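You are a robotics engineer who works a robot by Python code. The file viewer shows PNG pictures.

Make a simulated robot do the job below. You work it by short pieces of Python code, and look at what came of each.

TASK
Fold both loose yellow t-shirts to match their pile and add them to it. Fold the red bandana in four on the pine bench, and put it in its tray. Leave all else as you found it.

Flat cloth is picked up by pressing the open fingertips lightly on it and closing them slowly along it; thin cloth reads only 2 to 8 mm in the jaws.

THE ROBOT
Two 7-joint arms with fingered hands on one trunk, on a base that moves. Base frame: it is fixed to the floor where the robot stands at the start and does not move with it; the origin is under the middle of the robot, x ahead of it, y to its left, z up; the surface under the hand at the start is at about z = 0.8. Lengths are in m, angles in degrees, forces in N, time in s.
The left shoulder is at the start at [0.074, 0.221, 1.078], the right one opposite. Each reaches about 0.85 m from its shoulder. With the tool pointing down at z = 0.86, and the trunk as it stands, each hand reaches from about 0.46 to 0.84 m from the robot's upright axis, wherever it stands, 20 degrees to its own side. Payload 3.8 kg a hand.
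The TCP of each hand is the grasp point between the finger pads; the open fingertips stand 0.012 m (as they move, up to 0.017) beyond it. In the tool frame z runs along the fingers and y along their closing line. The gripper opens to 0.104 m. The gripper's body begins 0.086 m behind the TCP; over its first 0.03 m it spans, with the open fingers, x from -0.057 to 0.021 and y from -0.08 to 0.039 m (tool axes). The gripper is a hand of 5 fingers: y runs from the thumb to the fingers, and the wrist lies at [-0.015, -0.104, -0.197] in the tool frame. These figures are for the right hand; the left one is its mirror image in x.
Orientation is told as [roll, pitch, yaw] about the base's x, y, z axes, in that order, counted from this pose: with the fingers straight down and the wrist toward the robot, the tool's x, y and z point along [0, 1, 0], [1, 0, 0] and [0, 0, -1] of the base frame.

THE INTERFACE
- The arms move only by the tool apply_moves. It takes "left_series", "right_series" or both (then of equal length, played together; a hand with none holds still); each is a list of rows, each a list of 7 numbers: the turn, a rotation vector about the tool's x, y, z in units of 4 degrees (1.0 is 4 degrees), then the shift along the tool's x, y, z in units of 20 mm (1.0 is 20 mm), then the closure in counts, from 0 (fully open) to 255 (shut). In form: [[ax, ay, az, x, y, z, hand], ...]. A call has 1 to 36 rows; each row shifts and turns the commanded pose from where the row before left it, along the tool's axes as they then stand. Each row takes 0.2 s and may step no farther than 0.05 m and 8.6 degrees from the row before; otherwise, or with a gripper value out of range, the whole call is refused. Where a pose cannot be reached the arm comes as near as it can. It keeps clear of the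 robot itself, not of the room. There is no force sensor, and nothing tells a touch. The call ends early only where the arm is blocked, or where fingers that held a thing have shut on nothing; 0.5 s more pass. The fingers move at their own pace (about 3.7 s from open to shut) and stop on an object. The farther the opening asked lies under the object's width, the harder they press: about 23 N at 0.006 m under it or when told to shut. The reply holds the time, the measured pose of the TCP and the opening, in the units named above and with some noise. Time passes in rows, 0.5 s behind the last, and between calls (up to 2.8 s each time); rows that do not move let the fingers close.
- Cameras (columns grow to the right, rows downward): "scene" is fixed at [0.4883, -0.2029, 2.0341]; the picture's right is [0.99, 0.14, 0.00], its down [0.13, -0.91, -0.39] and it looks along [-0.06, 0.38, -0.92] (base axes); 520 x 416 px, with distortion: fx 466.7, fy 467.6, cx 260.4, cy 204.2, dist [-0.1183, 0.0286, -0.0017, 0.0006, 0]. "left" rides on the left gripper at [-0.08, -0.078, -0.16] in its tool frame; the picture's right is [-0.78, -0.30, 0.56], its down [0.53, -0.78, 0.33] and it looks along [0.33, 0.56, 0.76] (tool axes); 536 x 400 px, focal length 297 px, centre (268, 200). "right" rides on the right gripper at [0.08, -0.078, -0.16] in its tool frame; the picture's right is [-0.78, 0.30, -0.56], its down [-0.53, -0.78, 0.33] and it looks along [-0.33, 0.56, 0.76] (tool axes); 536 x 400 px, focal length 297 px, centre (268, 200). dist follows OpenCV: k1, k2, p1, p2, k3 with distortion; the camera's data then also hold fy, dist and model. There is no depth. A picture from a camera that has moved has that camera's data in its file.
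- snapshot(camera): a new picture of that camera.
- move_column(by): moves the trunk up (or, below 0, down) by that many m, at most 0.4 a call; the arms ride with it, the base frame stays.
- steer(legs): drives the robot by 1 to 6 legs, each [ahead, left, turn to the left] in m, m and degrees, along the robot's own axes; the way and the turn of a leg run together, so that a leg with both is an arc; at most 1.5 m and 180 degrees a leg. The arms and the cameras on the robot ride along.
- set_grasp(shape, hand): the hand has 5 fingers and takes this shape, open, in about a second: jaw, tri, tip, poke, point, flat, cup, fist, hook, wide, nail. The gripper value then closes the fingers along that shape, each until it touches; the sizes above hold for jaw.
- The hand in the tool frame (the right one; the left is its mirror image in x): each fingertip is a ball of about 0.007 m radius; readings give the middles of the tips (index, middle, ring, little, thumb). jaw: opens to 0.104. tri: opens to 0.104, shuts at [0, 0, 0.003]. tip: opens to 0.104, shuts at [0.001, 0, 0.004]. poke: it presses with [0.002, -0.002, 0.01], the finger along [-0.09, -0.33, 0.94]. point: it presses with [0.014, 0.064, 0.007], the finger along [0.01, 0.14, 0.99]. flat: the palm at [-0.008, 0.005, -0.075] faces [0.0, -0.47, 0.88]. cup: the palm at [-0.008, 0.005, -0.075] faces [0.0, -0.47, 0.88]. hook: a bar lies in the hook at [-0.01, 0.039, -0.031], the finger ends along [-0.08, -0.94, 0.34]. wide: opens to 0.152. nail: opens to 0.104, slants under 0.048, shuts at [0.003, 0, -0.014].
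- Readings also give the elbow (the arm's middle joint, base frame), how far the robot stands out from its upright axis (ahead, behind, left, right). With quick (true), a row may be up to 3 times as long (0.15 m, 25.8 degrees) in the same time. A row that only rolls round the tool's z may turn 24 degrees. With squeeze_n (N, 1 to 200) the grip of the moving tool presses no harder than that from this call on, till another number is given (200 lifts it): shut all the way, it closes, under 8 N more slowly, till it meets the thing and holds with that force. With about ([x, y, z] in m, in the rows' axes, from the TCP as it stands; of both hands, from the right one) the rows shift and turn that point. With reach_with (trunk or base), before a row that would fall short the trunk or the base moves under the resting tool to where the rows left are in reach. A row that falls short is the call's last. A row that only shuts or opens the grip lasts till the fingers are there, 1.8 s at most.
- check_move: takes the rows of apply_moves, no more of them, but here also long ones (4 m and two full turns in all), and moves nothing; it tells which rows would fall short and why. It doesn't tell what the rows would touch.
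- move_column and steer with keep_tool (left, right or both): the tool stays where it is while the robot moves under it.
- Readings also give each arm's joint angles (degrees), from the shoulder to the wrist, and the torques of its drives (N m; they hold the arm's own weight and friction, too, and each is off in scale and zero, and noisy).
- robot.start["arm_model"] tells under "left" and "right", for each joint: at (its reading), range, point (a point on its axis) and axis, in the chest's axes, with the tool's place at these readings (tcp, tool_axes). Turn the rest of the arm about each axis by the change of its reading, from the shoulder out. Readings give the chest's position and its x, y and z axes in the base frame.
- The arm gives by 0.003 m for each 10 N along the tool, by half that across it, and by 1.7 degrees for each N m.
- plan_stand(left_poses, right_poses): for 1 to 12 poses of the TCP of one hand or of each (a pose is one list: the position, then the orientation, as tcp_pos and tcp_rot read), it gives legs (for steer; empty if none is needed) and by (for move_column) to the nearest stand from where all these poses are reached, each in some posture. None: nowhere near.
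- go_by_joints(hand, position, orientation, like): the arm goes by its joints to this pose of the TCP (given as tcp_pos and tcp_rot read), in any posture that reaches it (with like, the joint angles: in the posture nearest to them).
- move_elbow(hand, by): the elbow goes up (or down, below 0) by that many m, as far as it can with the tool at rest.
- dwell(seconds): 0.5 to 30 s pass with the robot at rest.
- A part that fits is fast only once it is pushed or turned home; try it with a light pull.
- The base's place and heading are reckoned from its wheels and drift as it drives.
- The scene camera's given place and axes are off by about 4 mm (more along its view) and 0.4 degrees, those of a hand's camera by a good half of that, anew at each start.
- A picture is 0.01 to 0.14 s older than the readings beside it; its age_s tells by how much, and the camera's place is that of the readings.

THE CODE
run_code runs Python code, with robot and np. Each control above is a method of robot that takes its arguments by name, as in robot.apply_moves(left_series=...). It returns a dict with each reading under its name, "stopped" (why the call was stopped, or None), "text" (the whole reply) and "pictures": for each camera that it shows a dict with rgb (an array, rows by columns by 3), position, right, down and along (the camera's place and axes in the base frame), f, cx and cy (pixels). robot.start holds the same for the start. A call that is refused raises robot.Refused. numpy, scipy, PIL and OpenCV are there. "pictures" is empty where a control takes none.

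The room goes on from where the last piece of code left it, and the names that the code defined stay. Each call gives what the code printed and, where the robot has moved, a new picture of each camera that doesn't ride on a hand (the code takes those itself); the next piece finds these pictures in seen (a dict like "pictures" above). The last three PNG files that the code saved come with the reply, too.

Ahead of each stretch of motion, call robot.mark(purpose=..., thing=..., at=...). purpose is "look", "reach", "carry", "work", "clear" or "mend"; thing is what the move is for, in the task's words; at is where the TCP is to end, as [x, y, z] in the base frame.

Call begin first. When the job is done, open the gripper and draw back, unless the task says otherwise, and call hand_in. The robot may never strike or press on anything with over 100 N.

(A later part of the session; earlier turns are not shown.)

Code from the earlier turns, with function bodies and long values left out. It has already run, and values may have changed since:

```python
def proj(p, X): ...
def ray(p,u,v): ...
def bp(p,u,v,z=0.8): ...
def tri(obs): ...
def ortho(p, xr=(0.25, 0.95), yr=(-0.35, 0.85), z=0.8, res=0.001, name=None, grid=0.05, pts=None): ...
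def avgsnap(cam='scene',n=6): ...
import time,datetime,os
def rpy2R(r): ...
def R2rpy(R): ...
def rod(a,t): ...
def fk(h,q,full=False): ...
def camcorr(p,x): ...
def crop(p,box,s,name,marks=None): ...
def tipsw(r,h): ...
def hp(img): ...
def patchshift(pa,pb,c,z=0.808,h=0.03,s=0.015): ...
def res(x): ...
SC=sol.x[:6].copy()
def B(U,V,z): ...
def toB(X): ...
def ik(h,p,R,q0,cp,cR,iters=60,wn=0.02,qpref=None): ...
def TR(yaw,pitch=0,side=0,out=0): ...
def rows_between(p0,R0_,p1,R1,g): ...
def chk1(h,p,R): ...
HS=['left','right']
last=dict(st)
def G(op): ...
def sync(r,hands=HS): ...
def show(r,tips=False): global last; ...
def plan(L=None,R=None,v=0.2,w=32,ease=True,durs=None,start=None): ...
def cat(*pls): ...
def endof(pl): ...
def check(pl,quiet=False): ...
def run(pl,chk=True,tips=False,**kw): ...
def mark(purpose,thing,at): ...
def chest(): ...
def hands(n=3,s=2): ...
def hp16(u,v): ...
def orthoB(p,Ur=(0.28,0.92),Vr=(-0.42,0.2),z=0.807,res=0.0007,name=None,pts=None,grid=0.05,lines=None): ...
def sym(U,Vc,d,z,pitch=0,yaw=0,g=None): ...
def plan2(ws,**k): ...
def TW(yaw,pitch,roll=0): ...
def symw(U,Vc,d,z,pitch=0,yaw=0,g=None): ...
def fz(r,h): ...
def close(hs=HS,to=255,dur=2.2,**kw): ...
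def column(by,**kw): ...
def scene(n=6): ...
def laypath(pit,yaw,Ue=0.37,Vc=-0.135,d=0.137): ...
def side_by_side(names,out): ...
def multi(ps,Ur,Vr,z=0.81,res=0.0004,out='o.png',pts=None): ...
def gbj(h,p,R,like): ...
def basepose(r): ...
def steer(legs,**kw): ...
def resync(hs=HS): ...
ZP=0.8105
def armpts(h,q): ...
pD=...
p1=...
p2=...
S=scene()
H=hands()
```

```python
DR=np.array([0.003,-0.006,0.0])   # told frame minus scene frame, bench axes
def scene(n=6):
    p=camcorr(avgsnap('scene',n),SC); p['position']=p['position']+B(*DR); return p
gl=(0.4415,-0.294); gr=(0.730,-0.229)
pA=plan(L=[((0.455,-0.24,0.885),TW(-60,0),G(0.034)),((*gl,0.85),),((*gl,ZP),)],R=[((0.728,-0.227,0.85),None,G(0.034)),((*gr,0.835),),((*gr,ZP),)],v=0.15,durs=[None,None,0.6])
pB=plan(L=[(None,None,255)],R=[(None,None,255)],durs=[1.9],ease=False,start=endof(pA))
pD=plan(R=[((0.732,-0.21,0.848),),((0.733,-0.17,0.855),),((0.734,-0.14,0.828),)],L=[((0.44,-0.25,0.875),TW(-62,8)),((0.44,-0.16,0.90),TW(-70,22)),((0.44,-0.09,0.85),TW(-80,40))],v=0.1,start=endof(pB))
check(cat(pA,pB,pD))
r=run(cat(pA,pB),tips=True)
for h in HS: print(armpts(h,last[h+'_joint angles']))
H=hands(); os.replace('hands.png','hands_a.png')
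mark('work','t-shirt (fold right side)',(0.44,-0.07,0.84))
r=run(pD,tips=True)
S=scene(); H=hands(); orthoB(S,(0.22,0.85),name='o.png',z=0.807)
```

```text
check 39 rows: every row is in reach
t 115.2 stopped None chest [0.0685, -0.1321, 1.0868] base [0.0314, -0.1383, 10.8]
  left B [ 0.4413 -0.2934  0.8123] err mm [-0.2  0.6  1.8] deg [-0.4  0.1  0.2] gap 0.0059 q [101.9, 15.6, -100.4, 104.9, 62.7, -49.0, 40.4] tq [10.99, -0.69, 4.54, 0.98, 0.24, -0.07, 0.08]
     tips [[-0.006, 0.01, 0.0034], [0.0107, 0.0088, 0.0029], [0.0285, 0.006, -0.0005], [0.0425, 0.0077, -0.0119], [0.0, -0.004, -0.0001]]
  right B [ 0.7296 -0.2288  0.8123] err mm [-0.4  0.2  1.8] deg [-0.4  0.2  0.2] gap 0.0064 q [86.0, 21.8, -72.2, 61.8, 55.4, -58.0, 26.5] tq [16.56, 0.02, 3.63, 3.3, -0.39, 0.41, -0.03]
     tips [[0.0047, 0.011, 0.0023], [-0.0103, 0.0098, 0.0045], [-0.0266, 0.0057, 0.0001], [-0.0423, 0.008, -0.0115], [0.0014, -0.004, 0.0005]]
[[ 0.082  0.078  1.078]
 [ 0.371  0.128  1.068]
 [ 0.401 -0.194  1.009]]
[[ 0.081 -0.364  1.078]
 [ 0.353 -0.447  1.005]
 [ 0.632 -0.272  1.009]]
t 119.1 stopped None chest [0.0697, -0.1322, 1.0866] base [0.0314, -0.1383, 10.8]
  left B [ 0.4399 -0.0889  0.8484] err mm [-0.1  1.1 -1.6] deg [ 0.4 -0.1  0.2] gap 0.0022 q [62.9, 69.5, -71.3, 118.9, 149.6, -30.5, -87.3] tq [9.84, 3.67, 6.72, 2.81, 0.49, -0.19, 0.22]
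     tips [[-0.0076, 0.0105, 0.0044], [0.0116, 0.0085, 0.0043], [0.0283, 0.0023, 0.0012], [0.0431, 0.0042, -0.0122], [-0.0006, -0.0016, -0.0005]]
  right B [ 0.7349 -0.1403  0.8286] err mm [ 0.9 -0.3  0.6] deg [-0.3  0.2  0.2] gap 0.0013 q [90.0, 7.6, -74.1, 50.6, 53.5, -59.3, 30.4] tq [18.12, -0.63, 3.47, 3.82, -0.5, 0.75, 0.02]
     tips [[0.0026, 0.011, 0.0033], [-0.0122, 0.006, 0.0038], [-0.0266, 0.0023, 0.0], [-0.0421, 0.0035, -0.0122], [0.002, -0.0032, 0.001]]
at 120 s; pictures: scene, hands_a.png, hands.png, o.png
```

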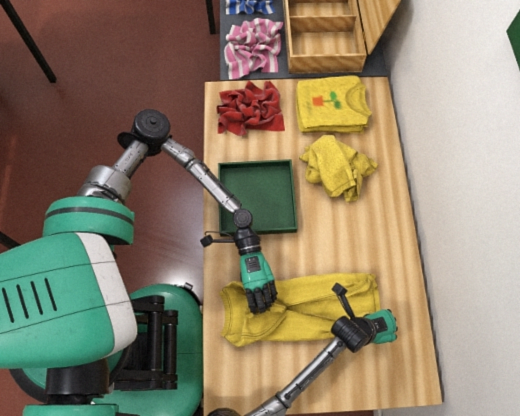

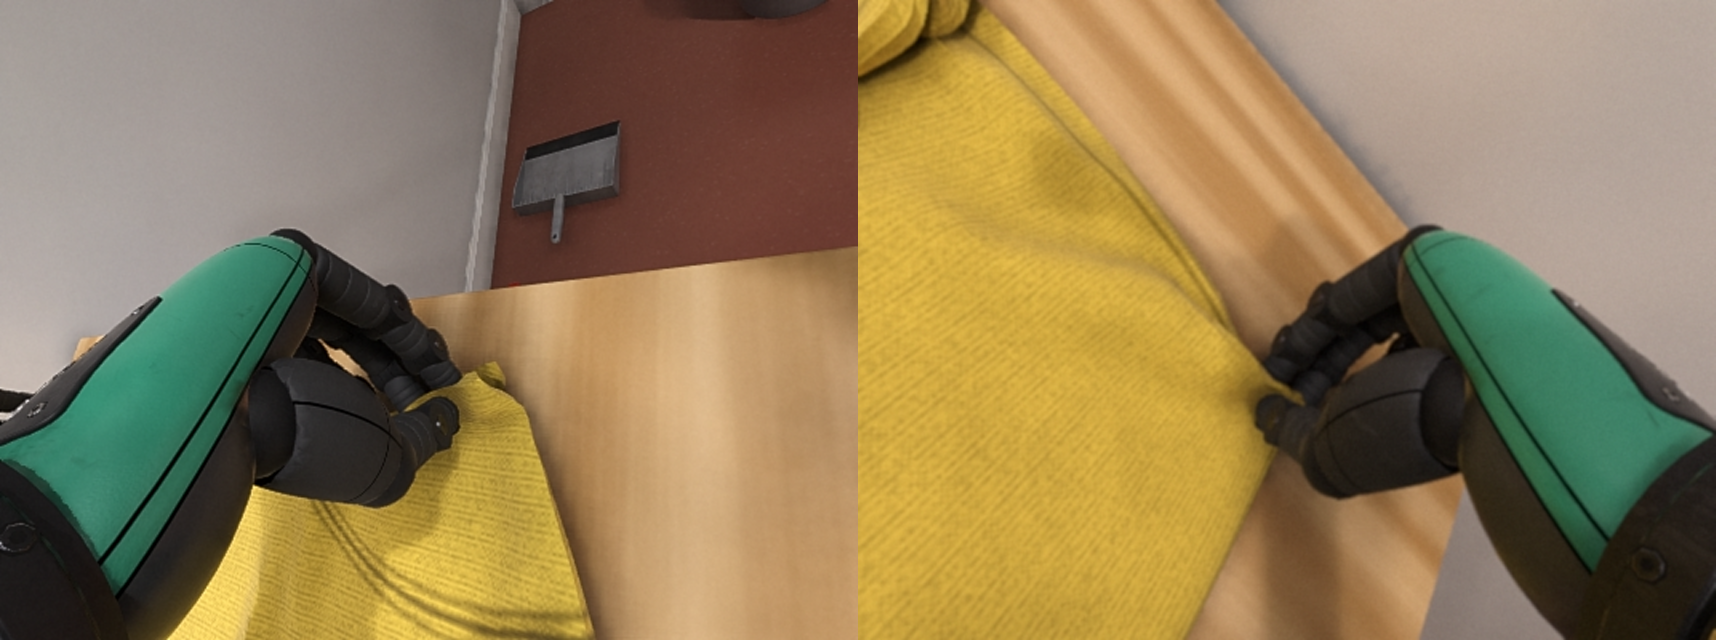

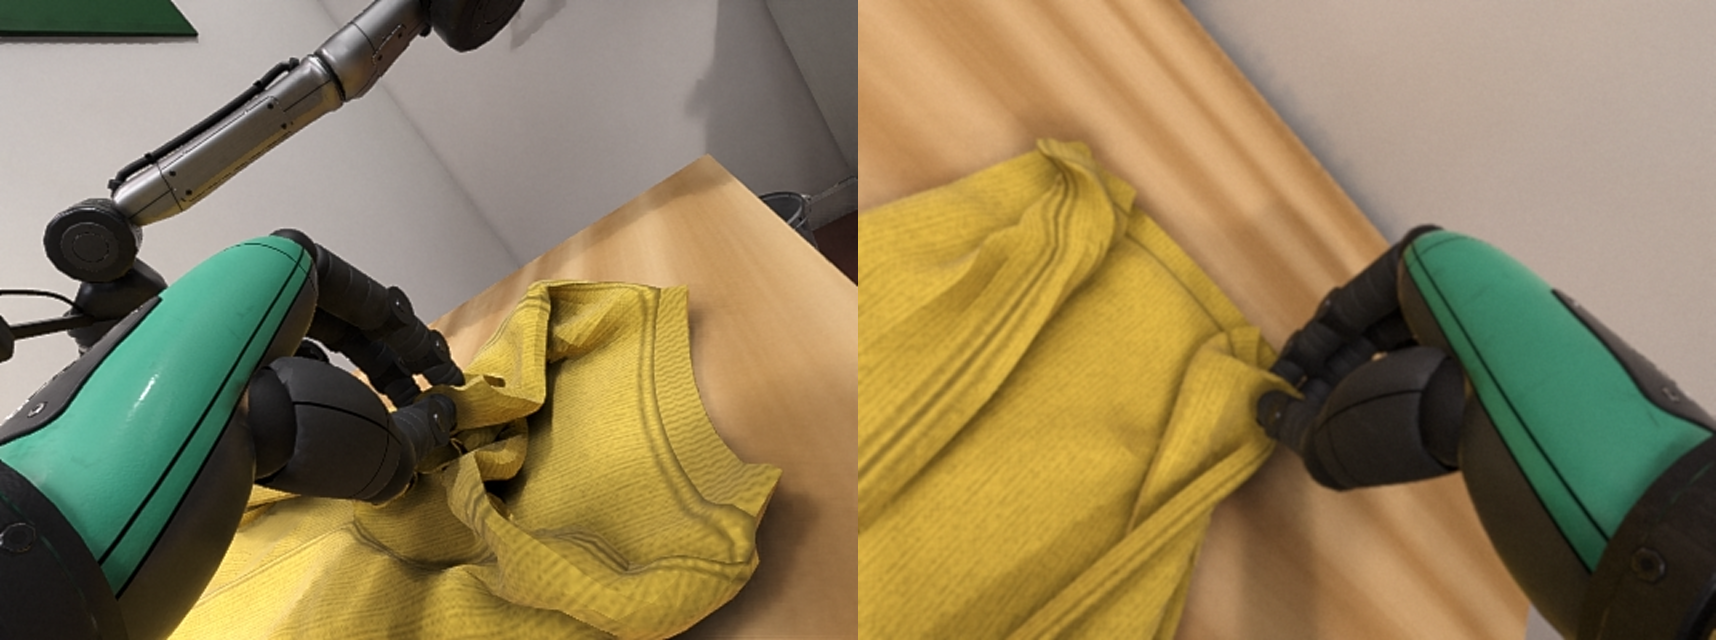

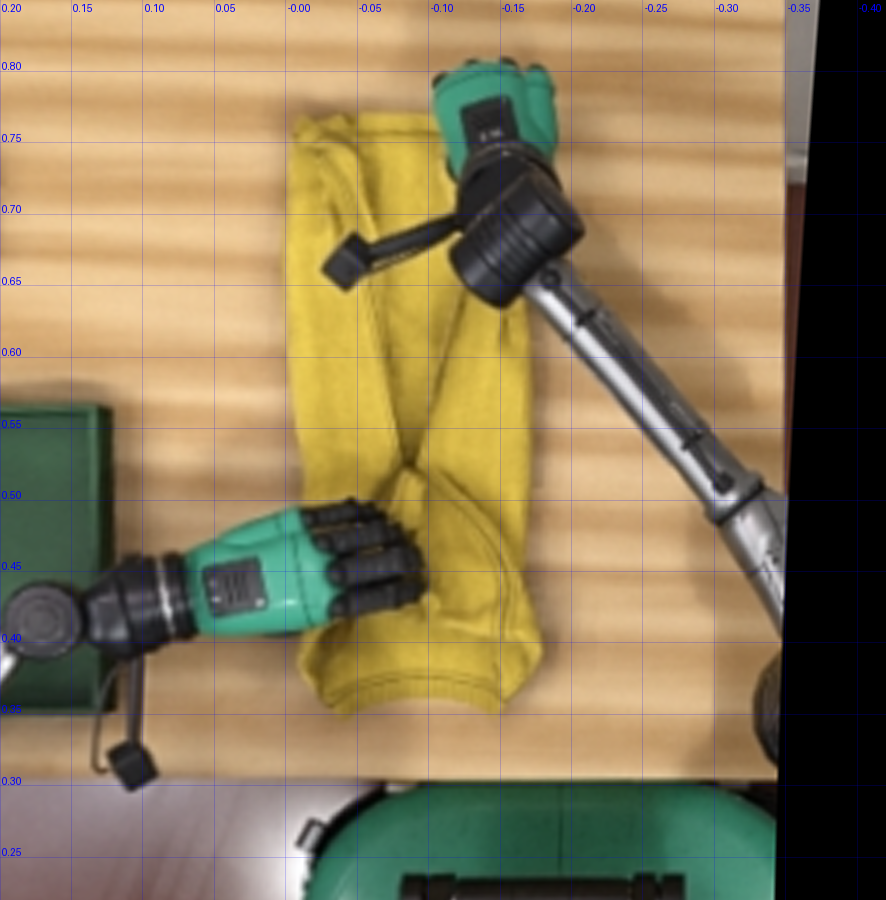

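```python
pD=plan(R=[((0.734,-0.165,0.845),),((0.734,-0.19,0.842),),((0.734,-0.158,0.825),)],L=[((0.44,-0.13,0.885),TW(-75,28)),((0.44,-0.19,0.89),TW(-72,22)),((0.44,-0.128,0.84),TW(-76,38))],v=0.09)
r=run(pD)
S=scene(); H=hands(); orthoB(S,(0.22,0.85),name='o.png',z=0.807)
```

```text
t 123.4 stopped None chest [0.0696, -0.1322, 1.0866] base [0.0314, -0.1383, 10.8]
  left B [ 0.4396 -0.1274  0.8391] err mm [-0.4  0.6 -0.9] deg [-0.1  0.2  0. ] gap 0.0022 q [62.6, 64.6, -72.9, 122.1, 132.7, -20.0, -71.3] tq [9.97, 2.94, 6.47, 3.34, 0.32, 0.31, 0.25]
  right B [ 0.7345 -0.1579  0.8255] err mm [0.5 0.1 0.5] deg [-0.3  0.2  0.2] gap 0.0013 q [88.7, 10.4, -72.5, 53.2, 52.8, -59.6, 29.4] tq [18.33, -0.82, 3.7, 3.74, -0.44, 0.77, 0.03]
at 123 s; pictures: scene, hands.png, o.png
```

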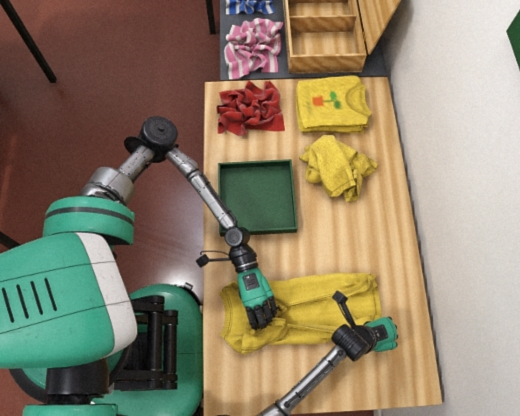

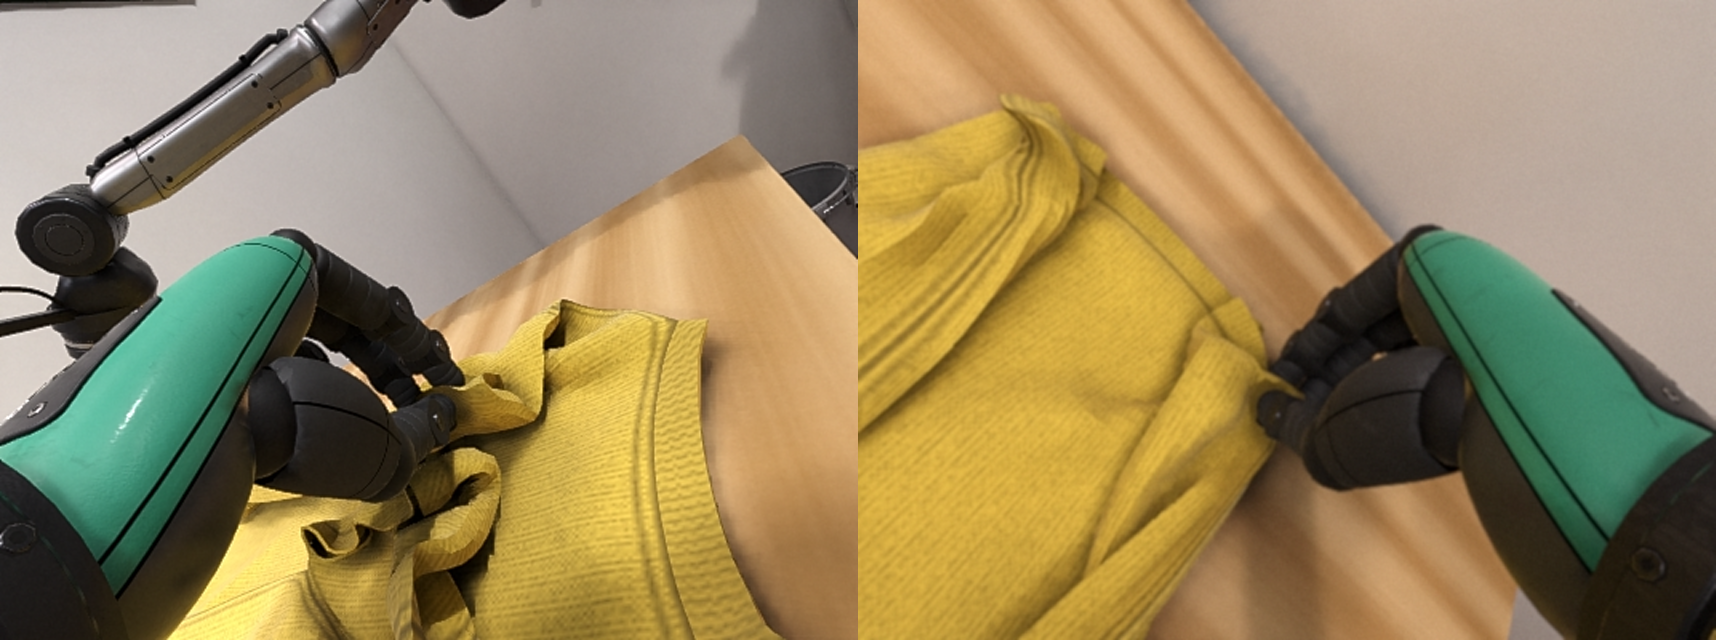

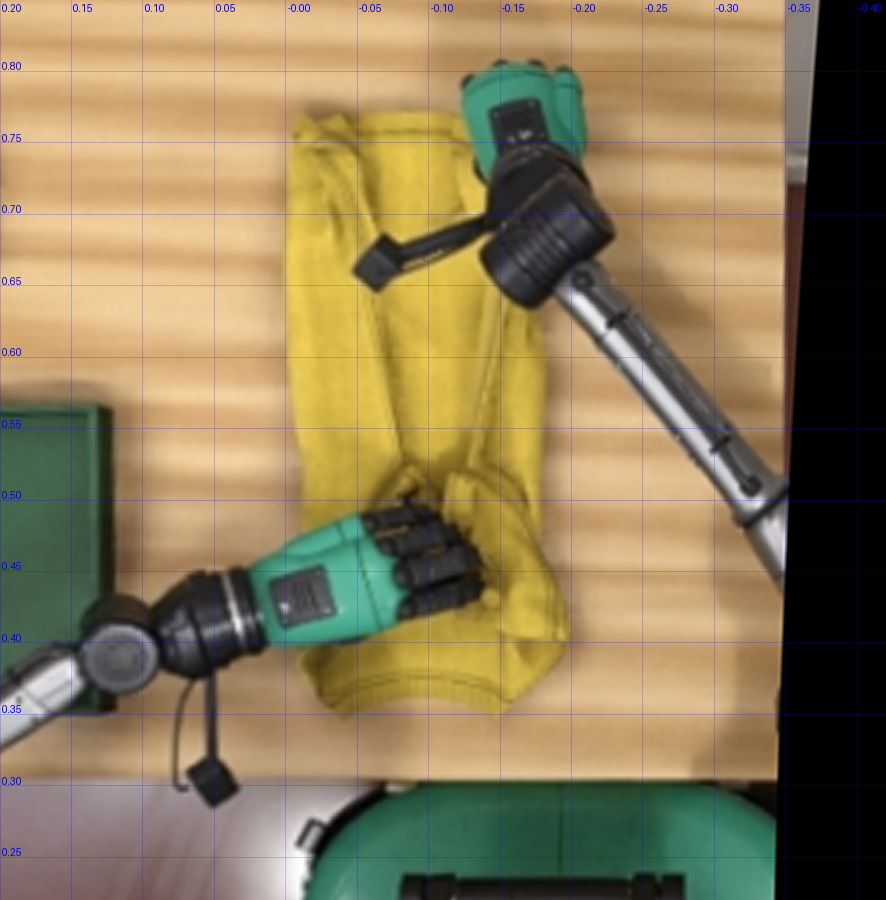

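```python
p1=plan(R=[((0.734,-0.148,0.822),None,255),((0.734,-0.148,0.822),None,G(0.034)),((0.715,-0.16,0.885),None,G(0.034))],L=[((0.44,-0.124,0.836),None,255),((0.44,-0.124,0.838),None,G(0.03)),((0.435,-0.085,0.895),TW(-70,20),G(0.034))],v=0.12,durs=[0.3,1.1,None])
p2=plan(L=[((0.42,-0.02,0.91),TW(-70,5)),((0.41,0.02,0.90),TW(-70,0))],R=[((0.55,-0.23,0.92),TW(50,0)),((0.41,-0.22,0.90),TW(70,0))],v=0.2,start=endof(p1))
if check(cat(p1,p2)):
    mark('clear','t-shirt right side',(0.435,-0.085,0.895)); r=run(p1)
    mark('reach','t-shirt collar',(0.37,-0.145,ZP)); r=run(p2)
    S=scene(); H=hands(); multi([S,H['left'],H['right']],(0.3,0.8),(-0.25,0.05),z=0.81,res=0.0006)
```

```text
check 25 rows: every row is in reach
t 128.4 stopped None chest [0.0697, -0.1323, 1.0865] base [0.0314, -0.1383, 10.8]
  left B [ 0.4342 -0.0847  0.8946] err mm [-0.8  0.3 -0.4] deg [-0.   0.1  0.2] gap 0.0319 q [96.2, 71.7, -89.4, 131.6, 100.4, -31.4, -19.1] tq [8.92, 0.75, 7.2, 0.97, 0.25, 0.9, 0.12]
  right B [ 0.716  -0.1605  0.8856] err mm [ 1.  -0.5  0.6] deg [-0.3  0.2  0.2] gap 0.0332 q [93.3, 15.0, -72.3, 63.0, 55.3, -67.0, 32.9] tq [18.32, -1.35, 4.63, 3.04, -0.36, 0.65, -0.03]
t 131.3 stopped None chest [0.0695, -0.1322, 1.0859] base [0.0314, -0.1383, 10.8]
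  left B [0.4092 0.0204 0.8993] err mm [-0.8  0.4 -0.7] deg [-0.   0.1  0.2] gap 0.0319 q [101.8, 80.7, -85.0, 132.0, 105.4, -58.2, -22.0] tq [7.93, -0.47, 6.48, -0.14, 0.18, 0.72, 0.18]
  right B [ 0.4099 -0.2196  0.9003] err mm [-0.1  0.4  0.3] deg [-0.1  0.1  0.3] gap 0.0332 q [78.4, 60.7, -60.3, 131.7, 88.0, -66.6, -2.4] tq [10.03, 1.06, 4.84, 1.51, 0.07, 0.85, -0.04]
at 131 s; pictures: scene, hands.png, o.png
```

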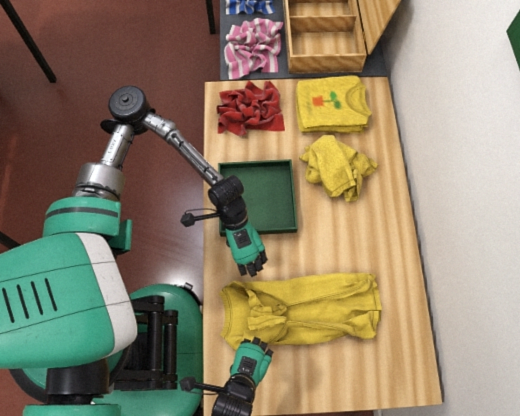

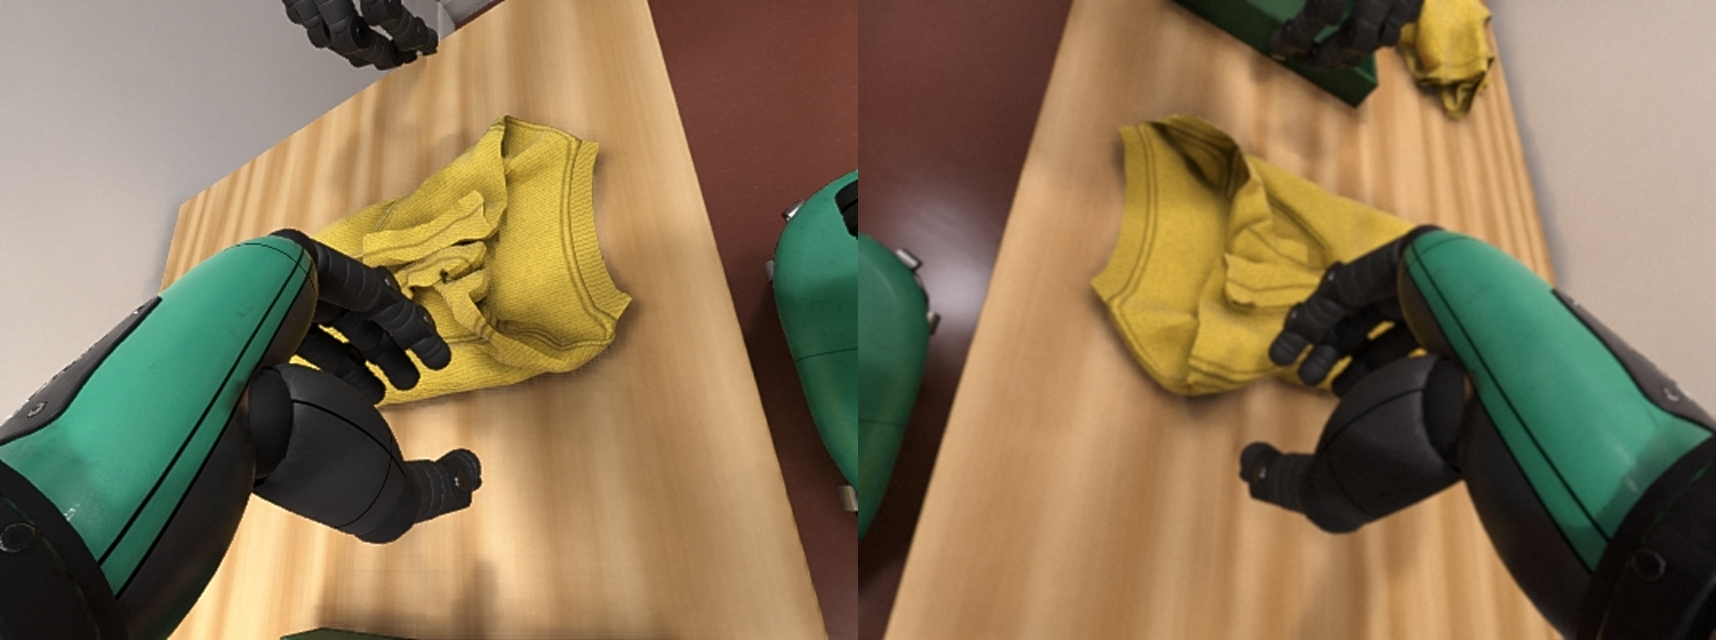

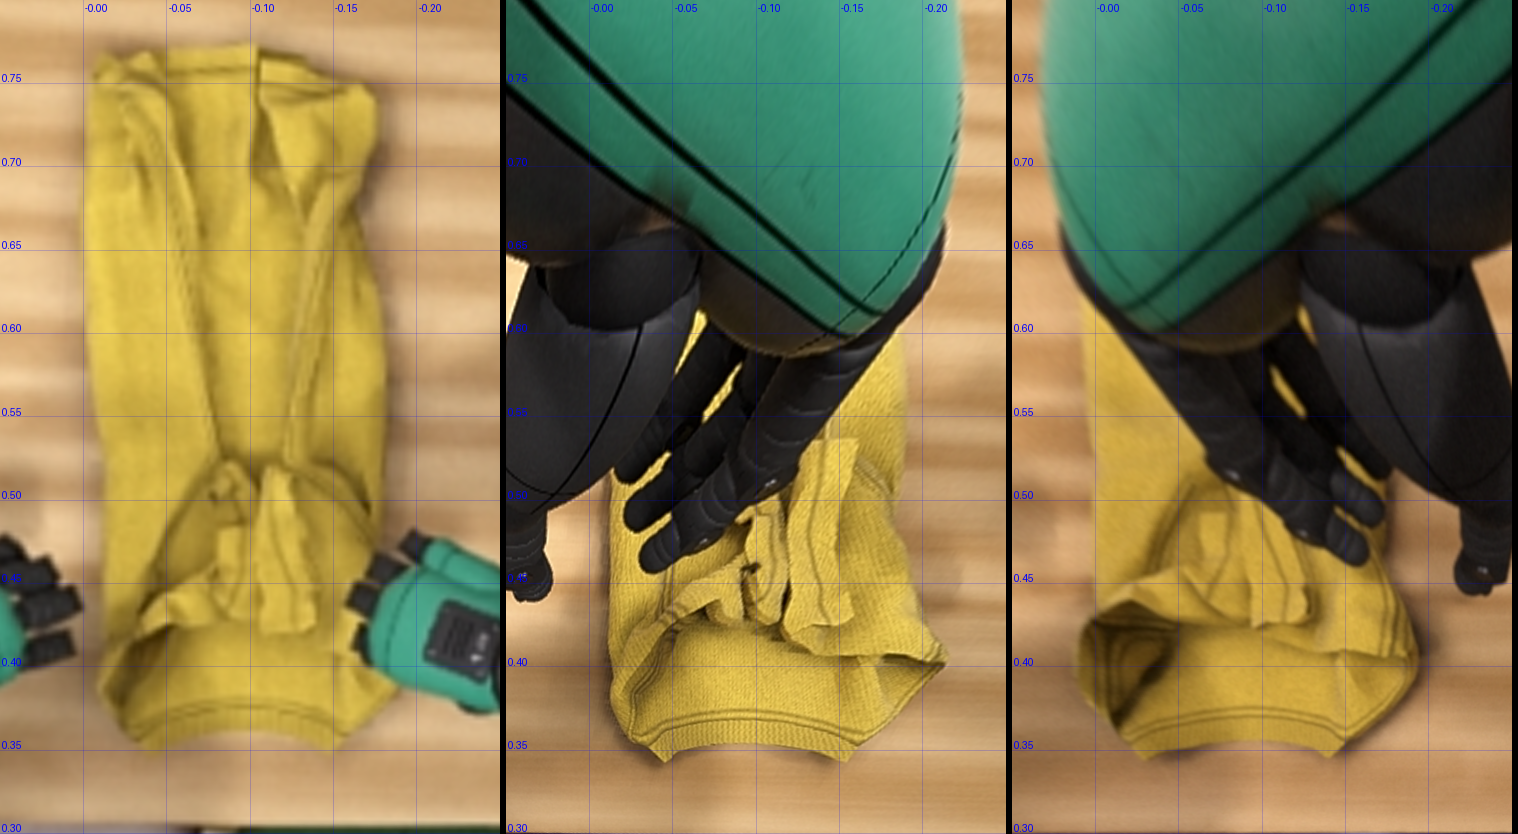

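```python
Vc=-0.0935
def half(y0,y1):
    pA=plan2([symw(0.362,Vc,0.06,0.85,0,y0,G(0.028)),symw(0.362,Vc,0.05,ZP,0,y0)],v=0.12,durs=[None,0.7])
    pB=plan(L=[(None,None,255)],R=[(None,None,255)],durs=[1.7],ease=False,start=endof(pA))
    pC=plan2([symw(0.42,Vc,0.05,0.92,0,y0),symw(0.55,Vc,0.05,0.98,0,(y0+y1)/2),symw(0.68,Vc,0.05,0.935,0,y1),symw(0.748,Vc,0.05,0.85,0,y1)],v=0.14,start=endof(pB))
    return pA,pB,pC
for y0,y1 in [(45,40),(55,45),(65,45),(75,50),(65,35)]:
    print(y0,y1,end=' '); check(cat(*half(y0,y1)))
```

```text
45 40 check 41 rows: left hand would fall short: row 4, 5, 6, 7, 8, 9, 10, 11, 12, 13, 14, 15, 16, 17, 18, 19, 20 (row 4: joint 4 at its end (1 is at the shoulder); short by 0.033 m and 9.0 degrees; another posture of the arm reaches the last pose; with reach_with the robot looks for a place from which the rows are in reach)
55 45 check 41 rows: left hand would fall short: row 4, 5, 6, 7, 8, 9, 10, 11, 12, 13, 14, 15, 16, 17, 18, 19 (row 4: joint 4 at its end (1 is at the shoulder); short by 0.02 m and 3.0 degrees; another posture of the arm reaches the last pose; with reach_with the robot looks for a place from which the rows are in reach)
65 45 check 41 rows: every row is in reach
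75 50 check 41 rows: right hand would fall short: row 36 (row 36: the arm is stretched; short by 0.003 m and 0.0 degrees; the last pose is in reach with the trunk moved by -0.15 m; with reach_with the robot looks for a place from which the rows are in reach)
65 35 check 41 rows: every row is in reach
at 131 s; pictures: scene
```

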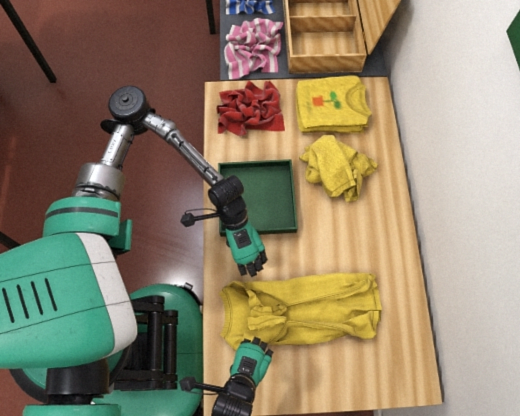

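```python
r=column(0.08,keep_tool='both'); resync()
pA=plan2([symw(0.366,Vc,0.065,0.85,0,35,G(0.03)),symw(0.366,Vc,0.053,ZP,0,35)],v=0.12,durs=[None,0.7])
pB=plan(L=[(None,None,255)],R=[(None,None,255)],durs=[1.7],ease=False,start=endof(pA))
pC=plan2([symw(0.385,Vc,0.053,0.865,0,35)],v=0.1,start=endof(pB))
pD=plan2([symw(0.44,Vc,0.053,0.935,0,35),symw(0.55,Vc,0.053,0.98,0,35),symw(0.66,Vc,0.053,0.965,0,35)],v=0.14,start=endof(pC))
if check(cat(pA,pB,pC,pD)):
    r=run(cat(pA,pB),tips=True)
    mark('work','t-shirt (fold in half)',(0.75,-0.147,0.85)); r=run(pC,tips=True); H=hands()
```

```text
t 133.2 stopped None chest [0.0408, -0.1374, 1.1706] base [0.0315, -0.1383, 10.8]
  left B [0.4089 0.0196 0.8983] err mm [-1.1 -0.4 -1.7] deg [-0.   0.   0.1] gap 0.0319 q [92.9, 75.0, -98.4, 124.3, 98.5, -46.3, -27.6] tq [9.81, 0.87, 7.37, 1.44, 0.3, 0.52, 0.22]
  right B [ 0.4101 -0.2193  0.8992] err mm [ 0.1  0.7 -0.8] deg [-0.1  0.4  0.4] gap 0.0332 q [67.9, 58.9, -71.3, 123.9, 80.0, -55.9, -9.1] tq [11.2, 1.89, 5.52, 3.59, 0.13, 0.72, 0.06]
[[0.9757, 0.1827, -0.1211], [-0.1841, 0.9829, 0.0], [0.119, 0.0223, 0.9926]] [-0.243, 0.213]
resync left [-0.8  0.7 -0.4] vs measured [0.3 1.1 1.3]
resync right [0.6 0.1 0.7] vs measured [ 0.5 -0.6  1.5]
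check 41 rows: every row is in reach
t 138.6 stopped None chest [0.0389, -0.138, 1.1712] base [0.0314, -0.1383, 10.8]
  left B [ 0.3654 -0.0427  0.8135] err mm [-0.6 -2.2  3. ] deg [-0.4  0.2  0.2] gap 0.0057 q [77.3, 64.7, -104.5, 136.7, 27.9, -50.4, 57.5] tq [6.46, 3.02, 3.1, 1.3, -0.09, -0.81, 0.02]
     tips [[-0.0033, 0.0108, 0.0041], [0.0118, 0.0072, 0.0021], [0.0266, 0.0048, 0.0003], [0.0435, 0.007, -0.0117], [0.0, -0.0024, -0.0002]]
  right B [ 0.3658 -0.1444  0.8139] err mm [-0.2  2.1  3.4] deg [-0.7  0.4 -0. ] gap 0.0064 q [54.1, 43.1, -81.5, 129.8, 23.6, -68.1, 53.4] tq [7.78, 1.83, 1.54, 3.26, -0.27, -0.69, -0.16]
     tips [[0.0053, 0.0122, 0.0037], [-0.0104, 0.0076, 0.0025], [-0.0285, 0.0059, 0.0004], [-0.0433, 0.0068, -0.0121], [0.0014, -0.002, 0.0004]]
t 140.3 stopped None chest [0.0402, -0.1377, 1.1708] base [0.0314, -0.1383, 10.8]
  left B [ 0.385  -0.0416  0.8645] err mm [ 0.  -1.1 -0.5] deg [ 0.1  0.3 -0. ] gap 0.004 q [83.9, 65.7, -99.5, 138.2, 41.6, -53.9, 51.5] tq [9.55, 0.47, 6.24, 2.26, -0.39, 0.46, 0.14]
     tips [[-0.006, 0.0102, 0.0049], [0.0107, 0.0075, 0.0025], [0.0274, 0.0046, -0.0002], [0.0433, 0.0055, -0.0122], [-0.0011, -0.0036, 0.0007]]
  right B [ 0.3849 -0.1464  0.8651] err mm [-0.1  0.1  0.1] deg [-0.2  0.2  0.1] gap 0.0026 q [59.4, 42.5, -75.9, 131.4, 33.6, -73.3, 50.4] tq [10.23, 0.32, 4.13, 4.84, -0.68, 0.58, 0.01]
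     tips [[0.0075, 0.0106, 0.0039], [-0.011, 0.0069, 0.0038], [-0.0267, 0.0033, 0.0002], [-0.0424, 0.0056, -0.0122], [0.0021, -0.0012, -0.0003]]
at 140 s; pictures: scene, hands.png
```

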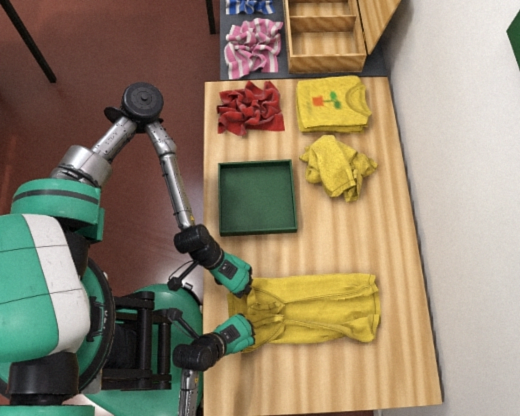

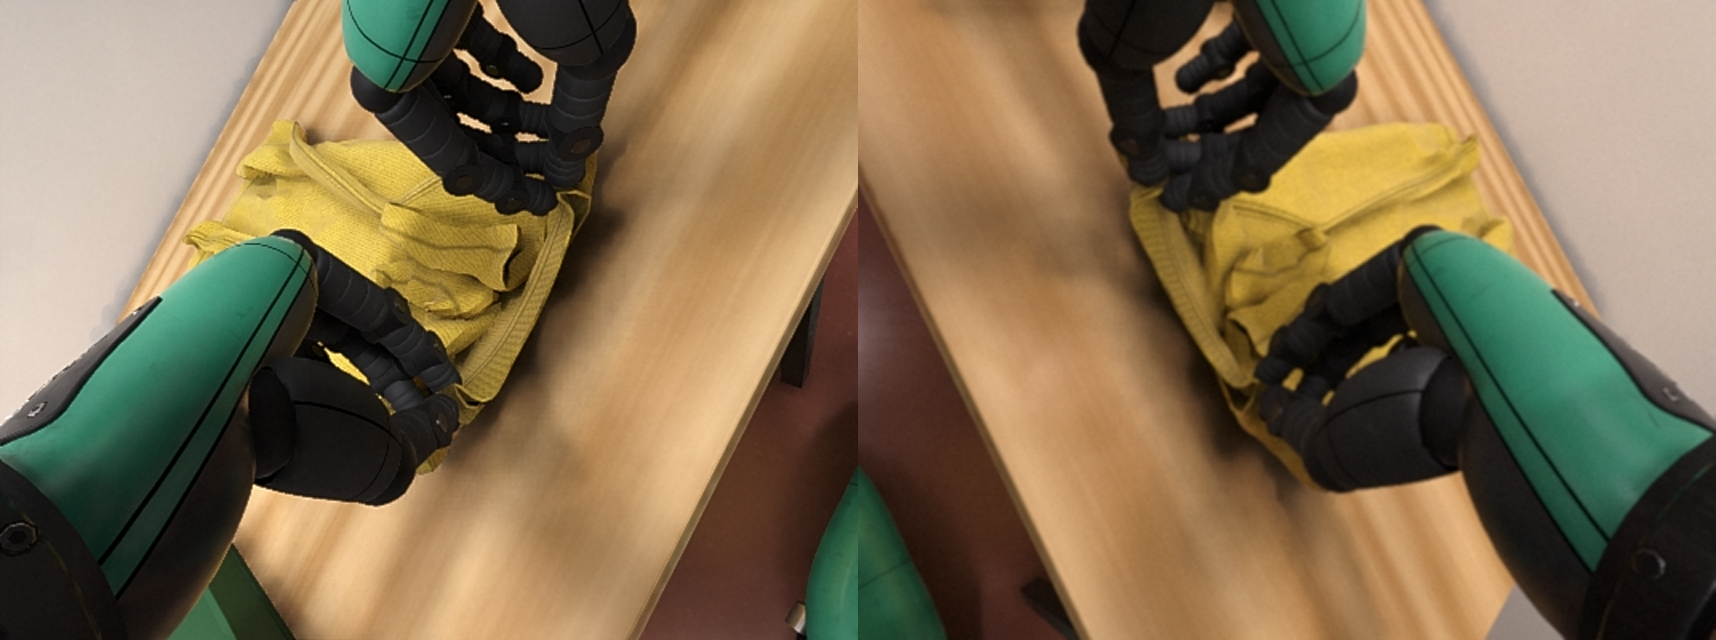

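```python
r=run(pD)
r=column(-0.05); resync()
r=column(-0.03,keep_tool='both') if False else r
S=scene(); H=hands(); orthoB(S,(0.3,0.85),(-0.3,0.1),name='o.png',z=0.807)
for y in [35,30,25]:
    pE=plan2([symw(0.715,Vc,0.053,0.885,0,y),symw(0.75,Vc,0.053,0.845,0,y)],v=0.1); check(pE)
```

```text
t 143.6 stopped None chest [0.0402, -0.1376, 1.1707] base [0.0314, -0.1383, 10.8]
  left B [ 0.6599 -0.0409  0.9648] err mm [-0.1 -0.4 -0.2] deg [0.2 0.2 0.2] gap 0.004 q [95.1, 34.3, -87.8, 74.0, 84.5, -54.1, 5.8] tq [17.2, -0.59, 8.01, 0.22, 0.01, 0.67, 0.13]
  right B [ 0.6604 -0.147   0.965 ] err mm [ 0.4 -0.5  0. ] deg [-0.1  0.1 -0. ] gap 0.0026 q [81.3, 17.0, -64.3, 67.2, 61.6, -66.0, 9.7] tq [17.16, -0.49, 4.63, 4.34, -0.29, 0.92, 0.01]
t 144.9 stopped None chest [0.0573, -0.1343, 1.1186] base [0.0315, -0.1383, 10.8]
  left B [ 0.6592 -0.0409  0.9156] err mm [-0.8 -0.4  0.6] deg [0.1 0.1 0.2] gap 0.004 q [75.4, 29.9, -51.2, 80.0, 60.9, -72.6, 2.7] tq [16.75, 0.15, 6.55, 3.37, 0.02, 0.79, 0.12]
  right B [ 0.6595 -0.1472  0.9168] err mm [-0.5 -0.7  1.8] deg [-0.4  0.2  0.2] gap 0.0026 q [72.4, 11.8, -44.1, 74.0, 45.1, -77.5, 5.8] tq [16.65, -1.14, 3.18, 6.02, -0.19, 0.89, 0.02]
[[0.9667, 0.1811, -0.1808], [-0.1841, 0.9829, -0.0001], [0.1777, 0.0334, 0.9835]] [-0.193, 0.263]
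resync left [-0.3 -0.4  0.2] vs measured [ 0.5  0.  -0.4]
resync right [-0.6 -1.   0.1] vs measured [-0.1 -0.3 -1.7]
check 9 rows: every row is in reach
check 9 rows: every row is in reach
check 9 rows: every row is in reach
at 145 s; pictures: scene, hands.png, o.png
```

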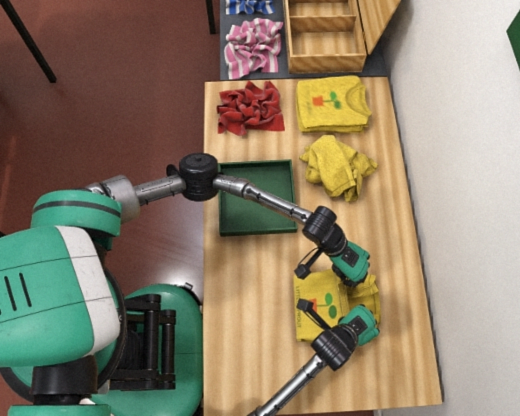

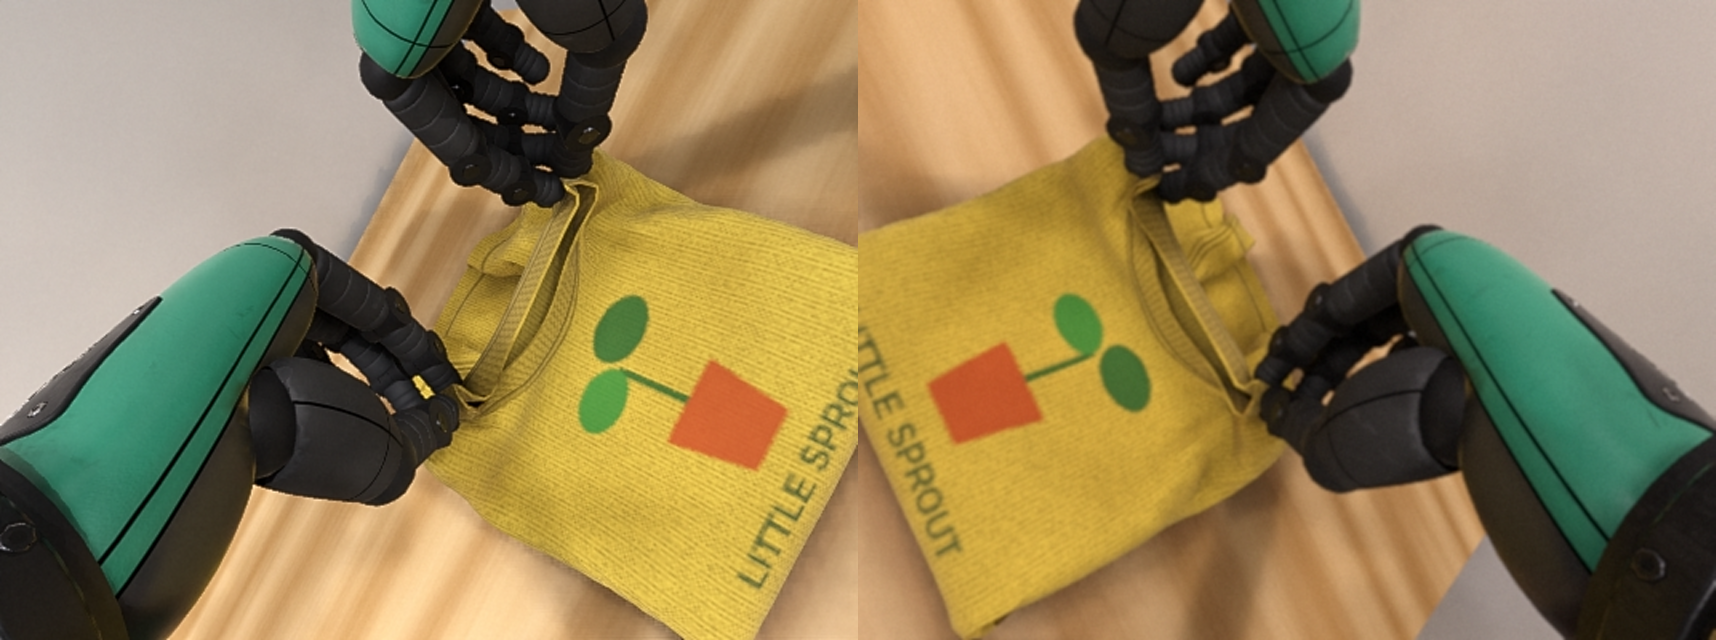

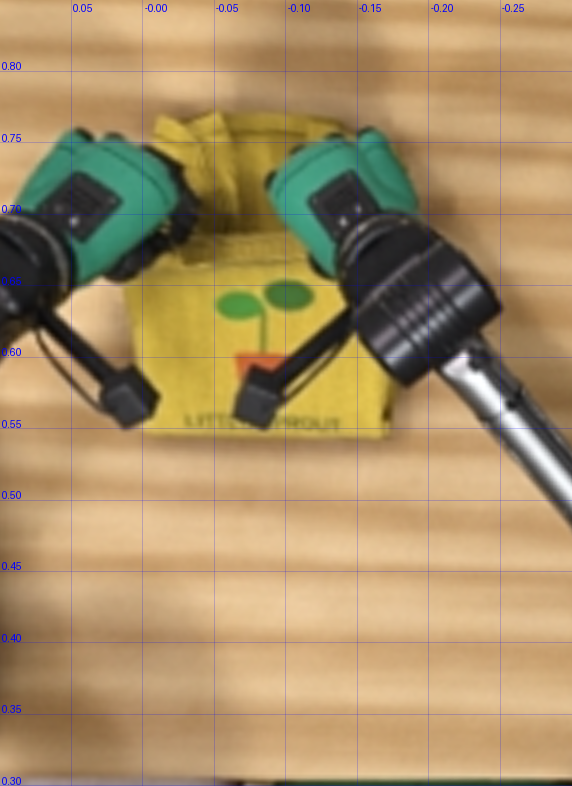

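```python
pE=plan2([symw(0.715,Vc,0.053,0.885,0,35),symw(0.755,Vc,0.053,0.84,0,35)],v=0.1); r=run(pE)
S=scene(); H=hands(); multi([S,H['left'],H['right']],(0.5,0.85),(-0.25,0.05),z=0.825,res=0.0006)
```

```text
check 9 rows: right hand would fall short: row 8 (row 8: the arm is stretched; short by 0.006 m and 0.0 degrees; the last pose is in reach with the trunk moved by -0.15 m; with reach_with the robot looks for a place from which the rows are in reach)
Traceback (most recent call last):
  File "code41", line 2, in <module>
    pE=plan2([symw(0.715,Vc,0.053,0.885,0,35),symw(0.755,Vc,0.053,0.84,0,35)],v=0.1); r=run(pE)
                                                                                        ~~~^^^^
  File "code8", line 68, in run
    check(pl); raise RuntimeError('not reachable')
               ^^^^^^^^^^^^^^^^^^^^^^^^^^^^^^^^^^^
RuntimeError: not reachable
at 145 s; pictures: scene
```

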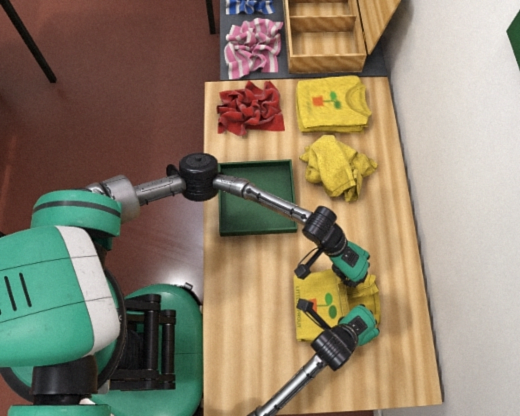

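```python
r=column(-0.03); resync()
pE=plan2([symw(0.715,Vc,0.053,0.872,0,33),symw(0.755,Vc,0.053,0.84,0,31)],v=0.1); r=run(pE)
S=scene(); H=hands(); multi([S,H['left'],H['right']],(0.5,0.85),(-0.25,0.05),z=0.825,res=0.0006)
```

```text
t 146.3 stopped None chest [0.0684, -0.1324, 1.0862] base [0.0313, -0.1383, 10.8]
  left B [ 0.6584 -0.0417  0.8864] err mm [-1.3 -0.8  1.2] deg [-0.1  0.1  0.2] gap 0.004 q [68.7, 23.6, -35.9, 83.8, 50.1, -81.6, -1.0] tq [15.38, 0.37, 5.19, 4.22, -0.05, 0.78, 0.12]
  right B [ 0.659  -0.1473  0.8867] err mm [-0.5  0.2  1.6] deg [-0.3 -0.   0.3] gap 0.0026 q [68.8, 6.7, -34.1, 77.7, 35.9, -83.8, 2.1] tq [15.96, -1.57, 1.77, 6.6, -0.08, 0.92, -0.03]
[[0.9583, 0.1795, -0.2225], [-0.1841, 0.9829, 0.0], [0.2187, 0.0409, 0.9749]] [-0.163, 0.293]
resync left [0. 0. 0.] vs measured [ 1.3  0.8 -1.2]
resync right [ 0.4  0.2 -0. ] vs measured [ 0.8  0.  -1.6]
t 148.8 stopped None chest [0.0698, -0.1319, 1.086] base [0.0314, -0.1383, 10.8]
  left B [ 0.7551 -0.0409  0.8397] err mm [ 0.1 -0.4 -0.3] deg [-0.   0.2  0.3] gap 0.004 q [79.9, 10.4, -37.9, 46.3, 47.6, -66.9, -13.2] tq [17.87, 0.25, 3.62, 5.77, 0.13, 0.76, 0.18]
  right B [ 0.7555 -0.1469  0.8399] err mm [ 0.5 -0.4 -0.1] deg [-0.   0.1  0.3] gap 0.0026 q [85.4, -3.2, -40.6, 33.1, 42.8, -61.9, -7.7] tq [18.27, -1.23, 0.67, 7.59, -0.06, 0.79, 0.05]
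at 149 s; pictures: scene, hands.png, o.png
```

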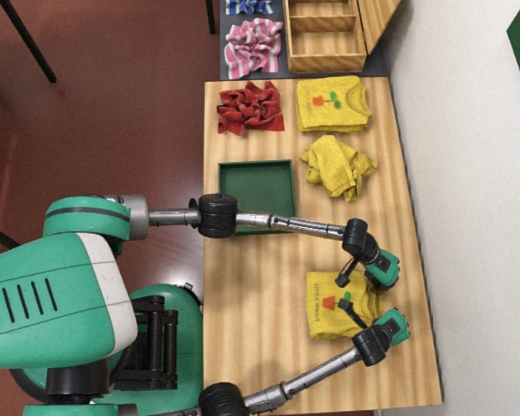

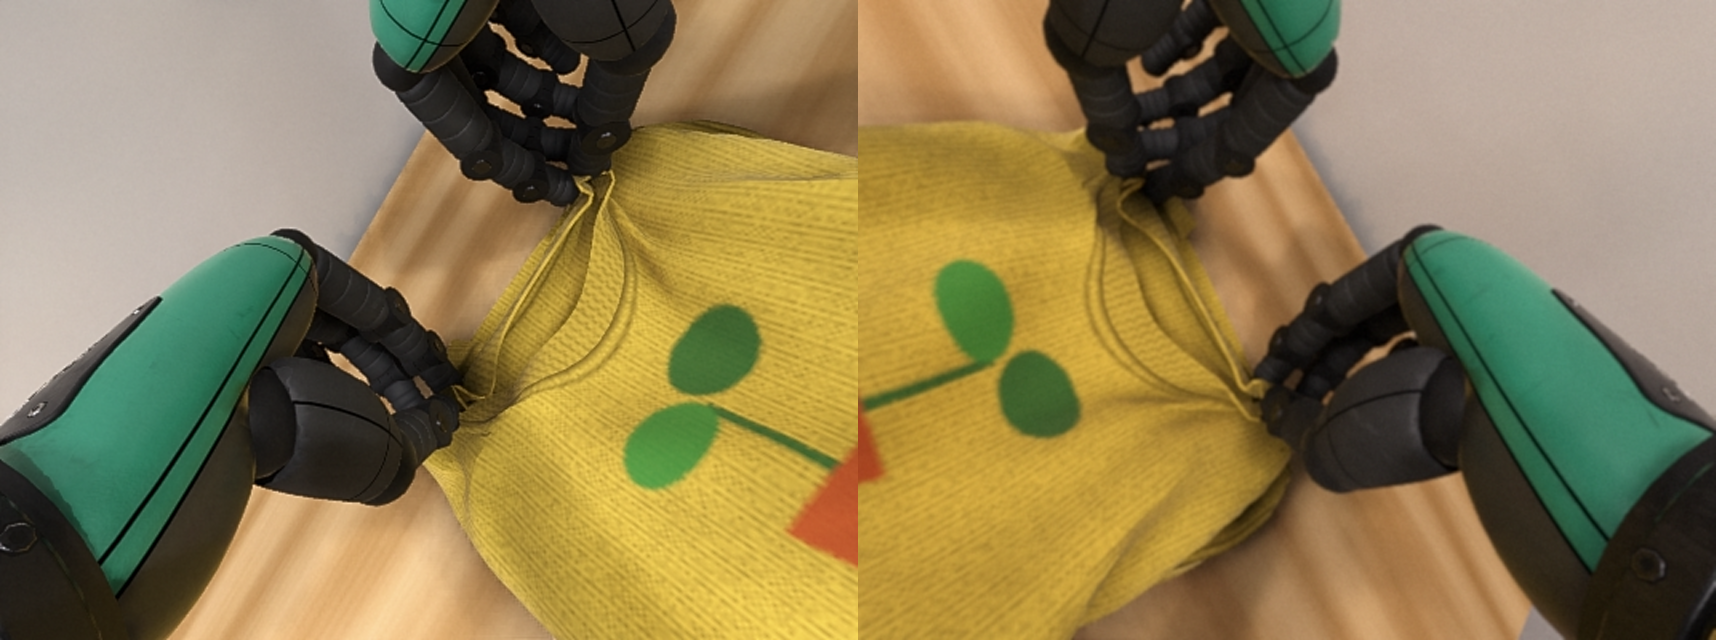

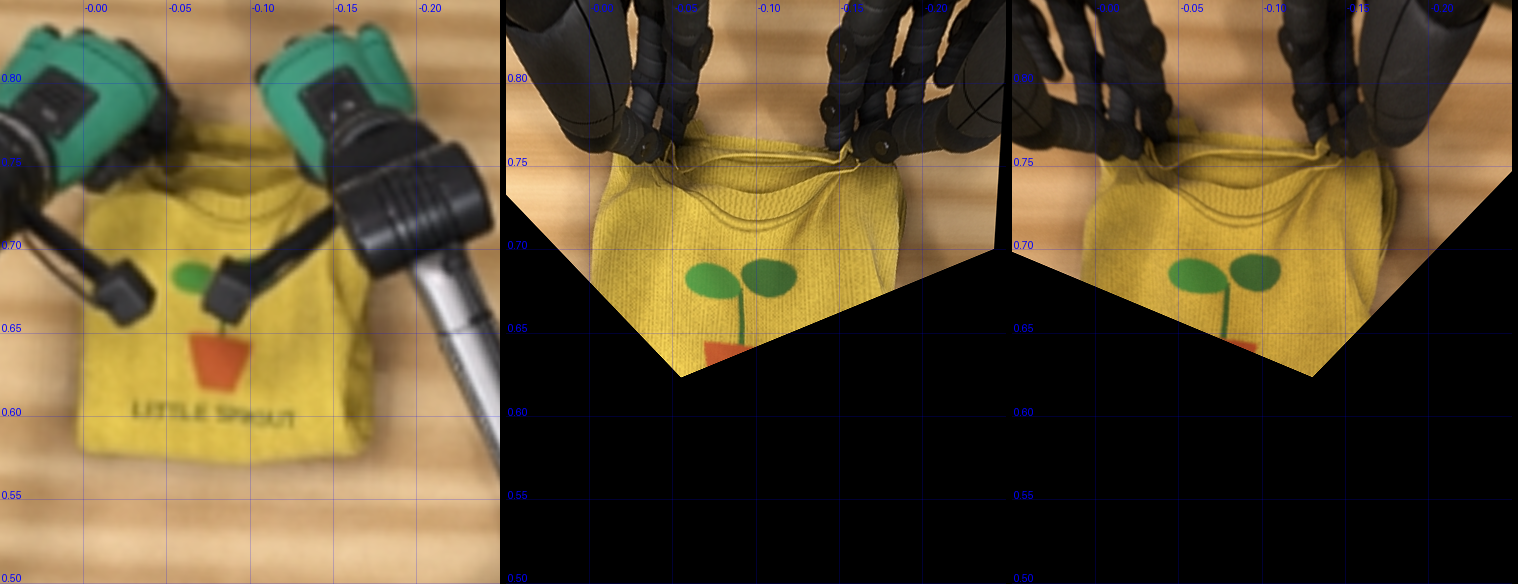

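```python
p1=plan2([symw(0.756,Vc,0.058,0.84,0,31,G(0.026)),symw(0.74,Vc,0.075,0.885,0,31,G(0.034)),symw(0.62,Vc,0.16,0.93,0,31,G(0.04))],v=0.14,durs=[1.1,None,None])
mark('clear','t-shirt collar',(0.62,Vc-0.16,0.93)); r=run(p1)
S=scene(); H=hands(); multi([S,H['left'],H['right']],(0.5,0.85),(-0.25,0.05),z=0.835,res=0.0006)
```

```text
t 153.5 stopped None chest [0.0702, -0.132, 1.0854] base [0.0314, -0.1383, 10.8]
  left B [0.62   0.0657 0.9294] err mm [-0.  -0.8 -0.6] deg [-0.   0.2  0.3] gap 0.0381 q [64.5, 38.3, -26.0, 95.8, 58.5, -88.5, -1.2] tq [14.64, 2.61, 5.47, 3.48, 0.1, 0.6, 0.13]
  right B [ 0.6199 -0.2537  0.9292] err mm [-0.1 -0.2 -0.8] deg [-0.   0.1  0.3] gap 0.0387 q [71.2, 30.4, -38.1, 95.8, 53.6, -87.0, 11.0] tq [15.54, -0.02, 4.02, 4.58, -0.12, 0.73, -0.03]
at 154 s; pictures: scene, hands.png, o.png
```

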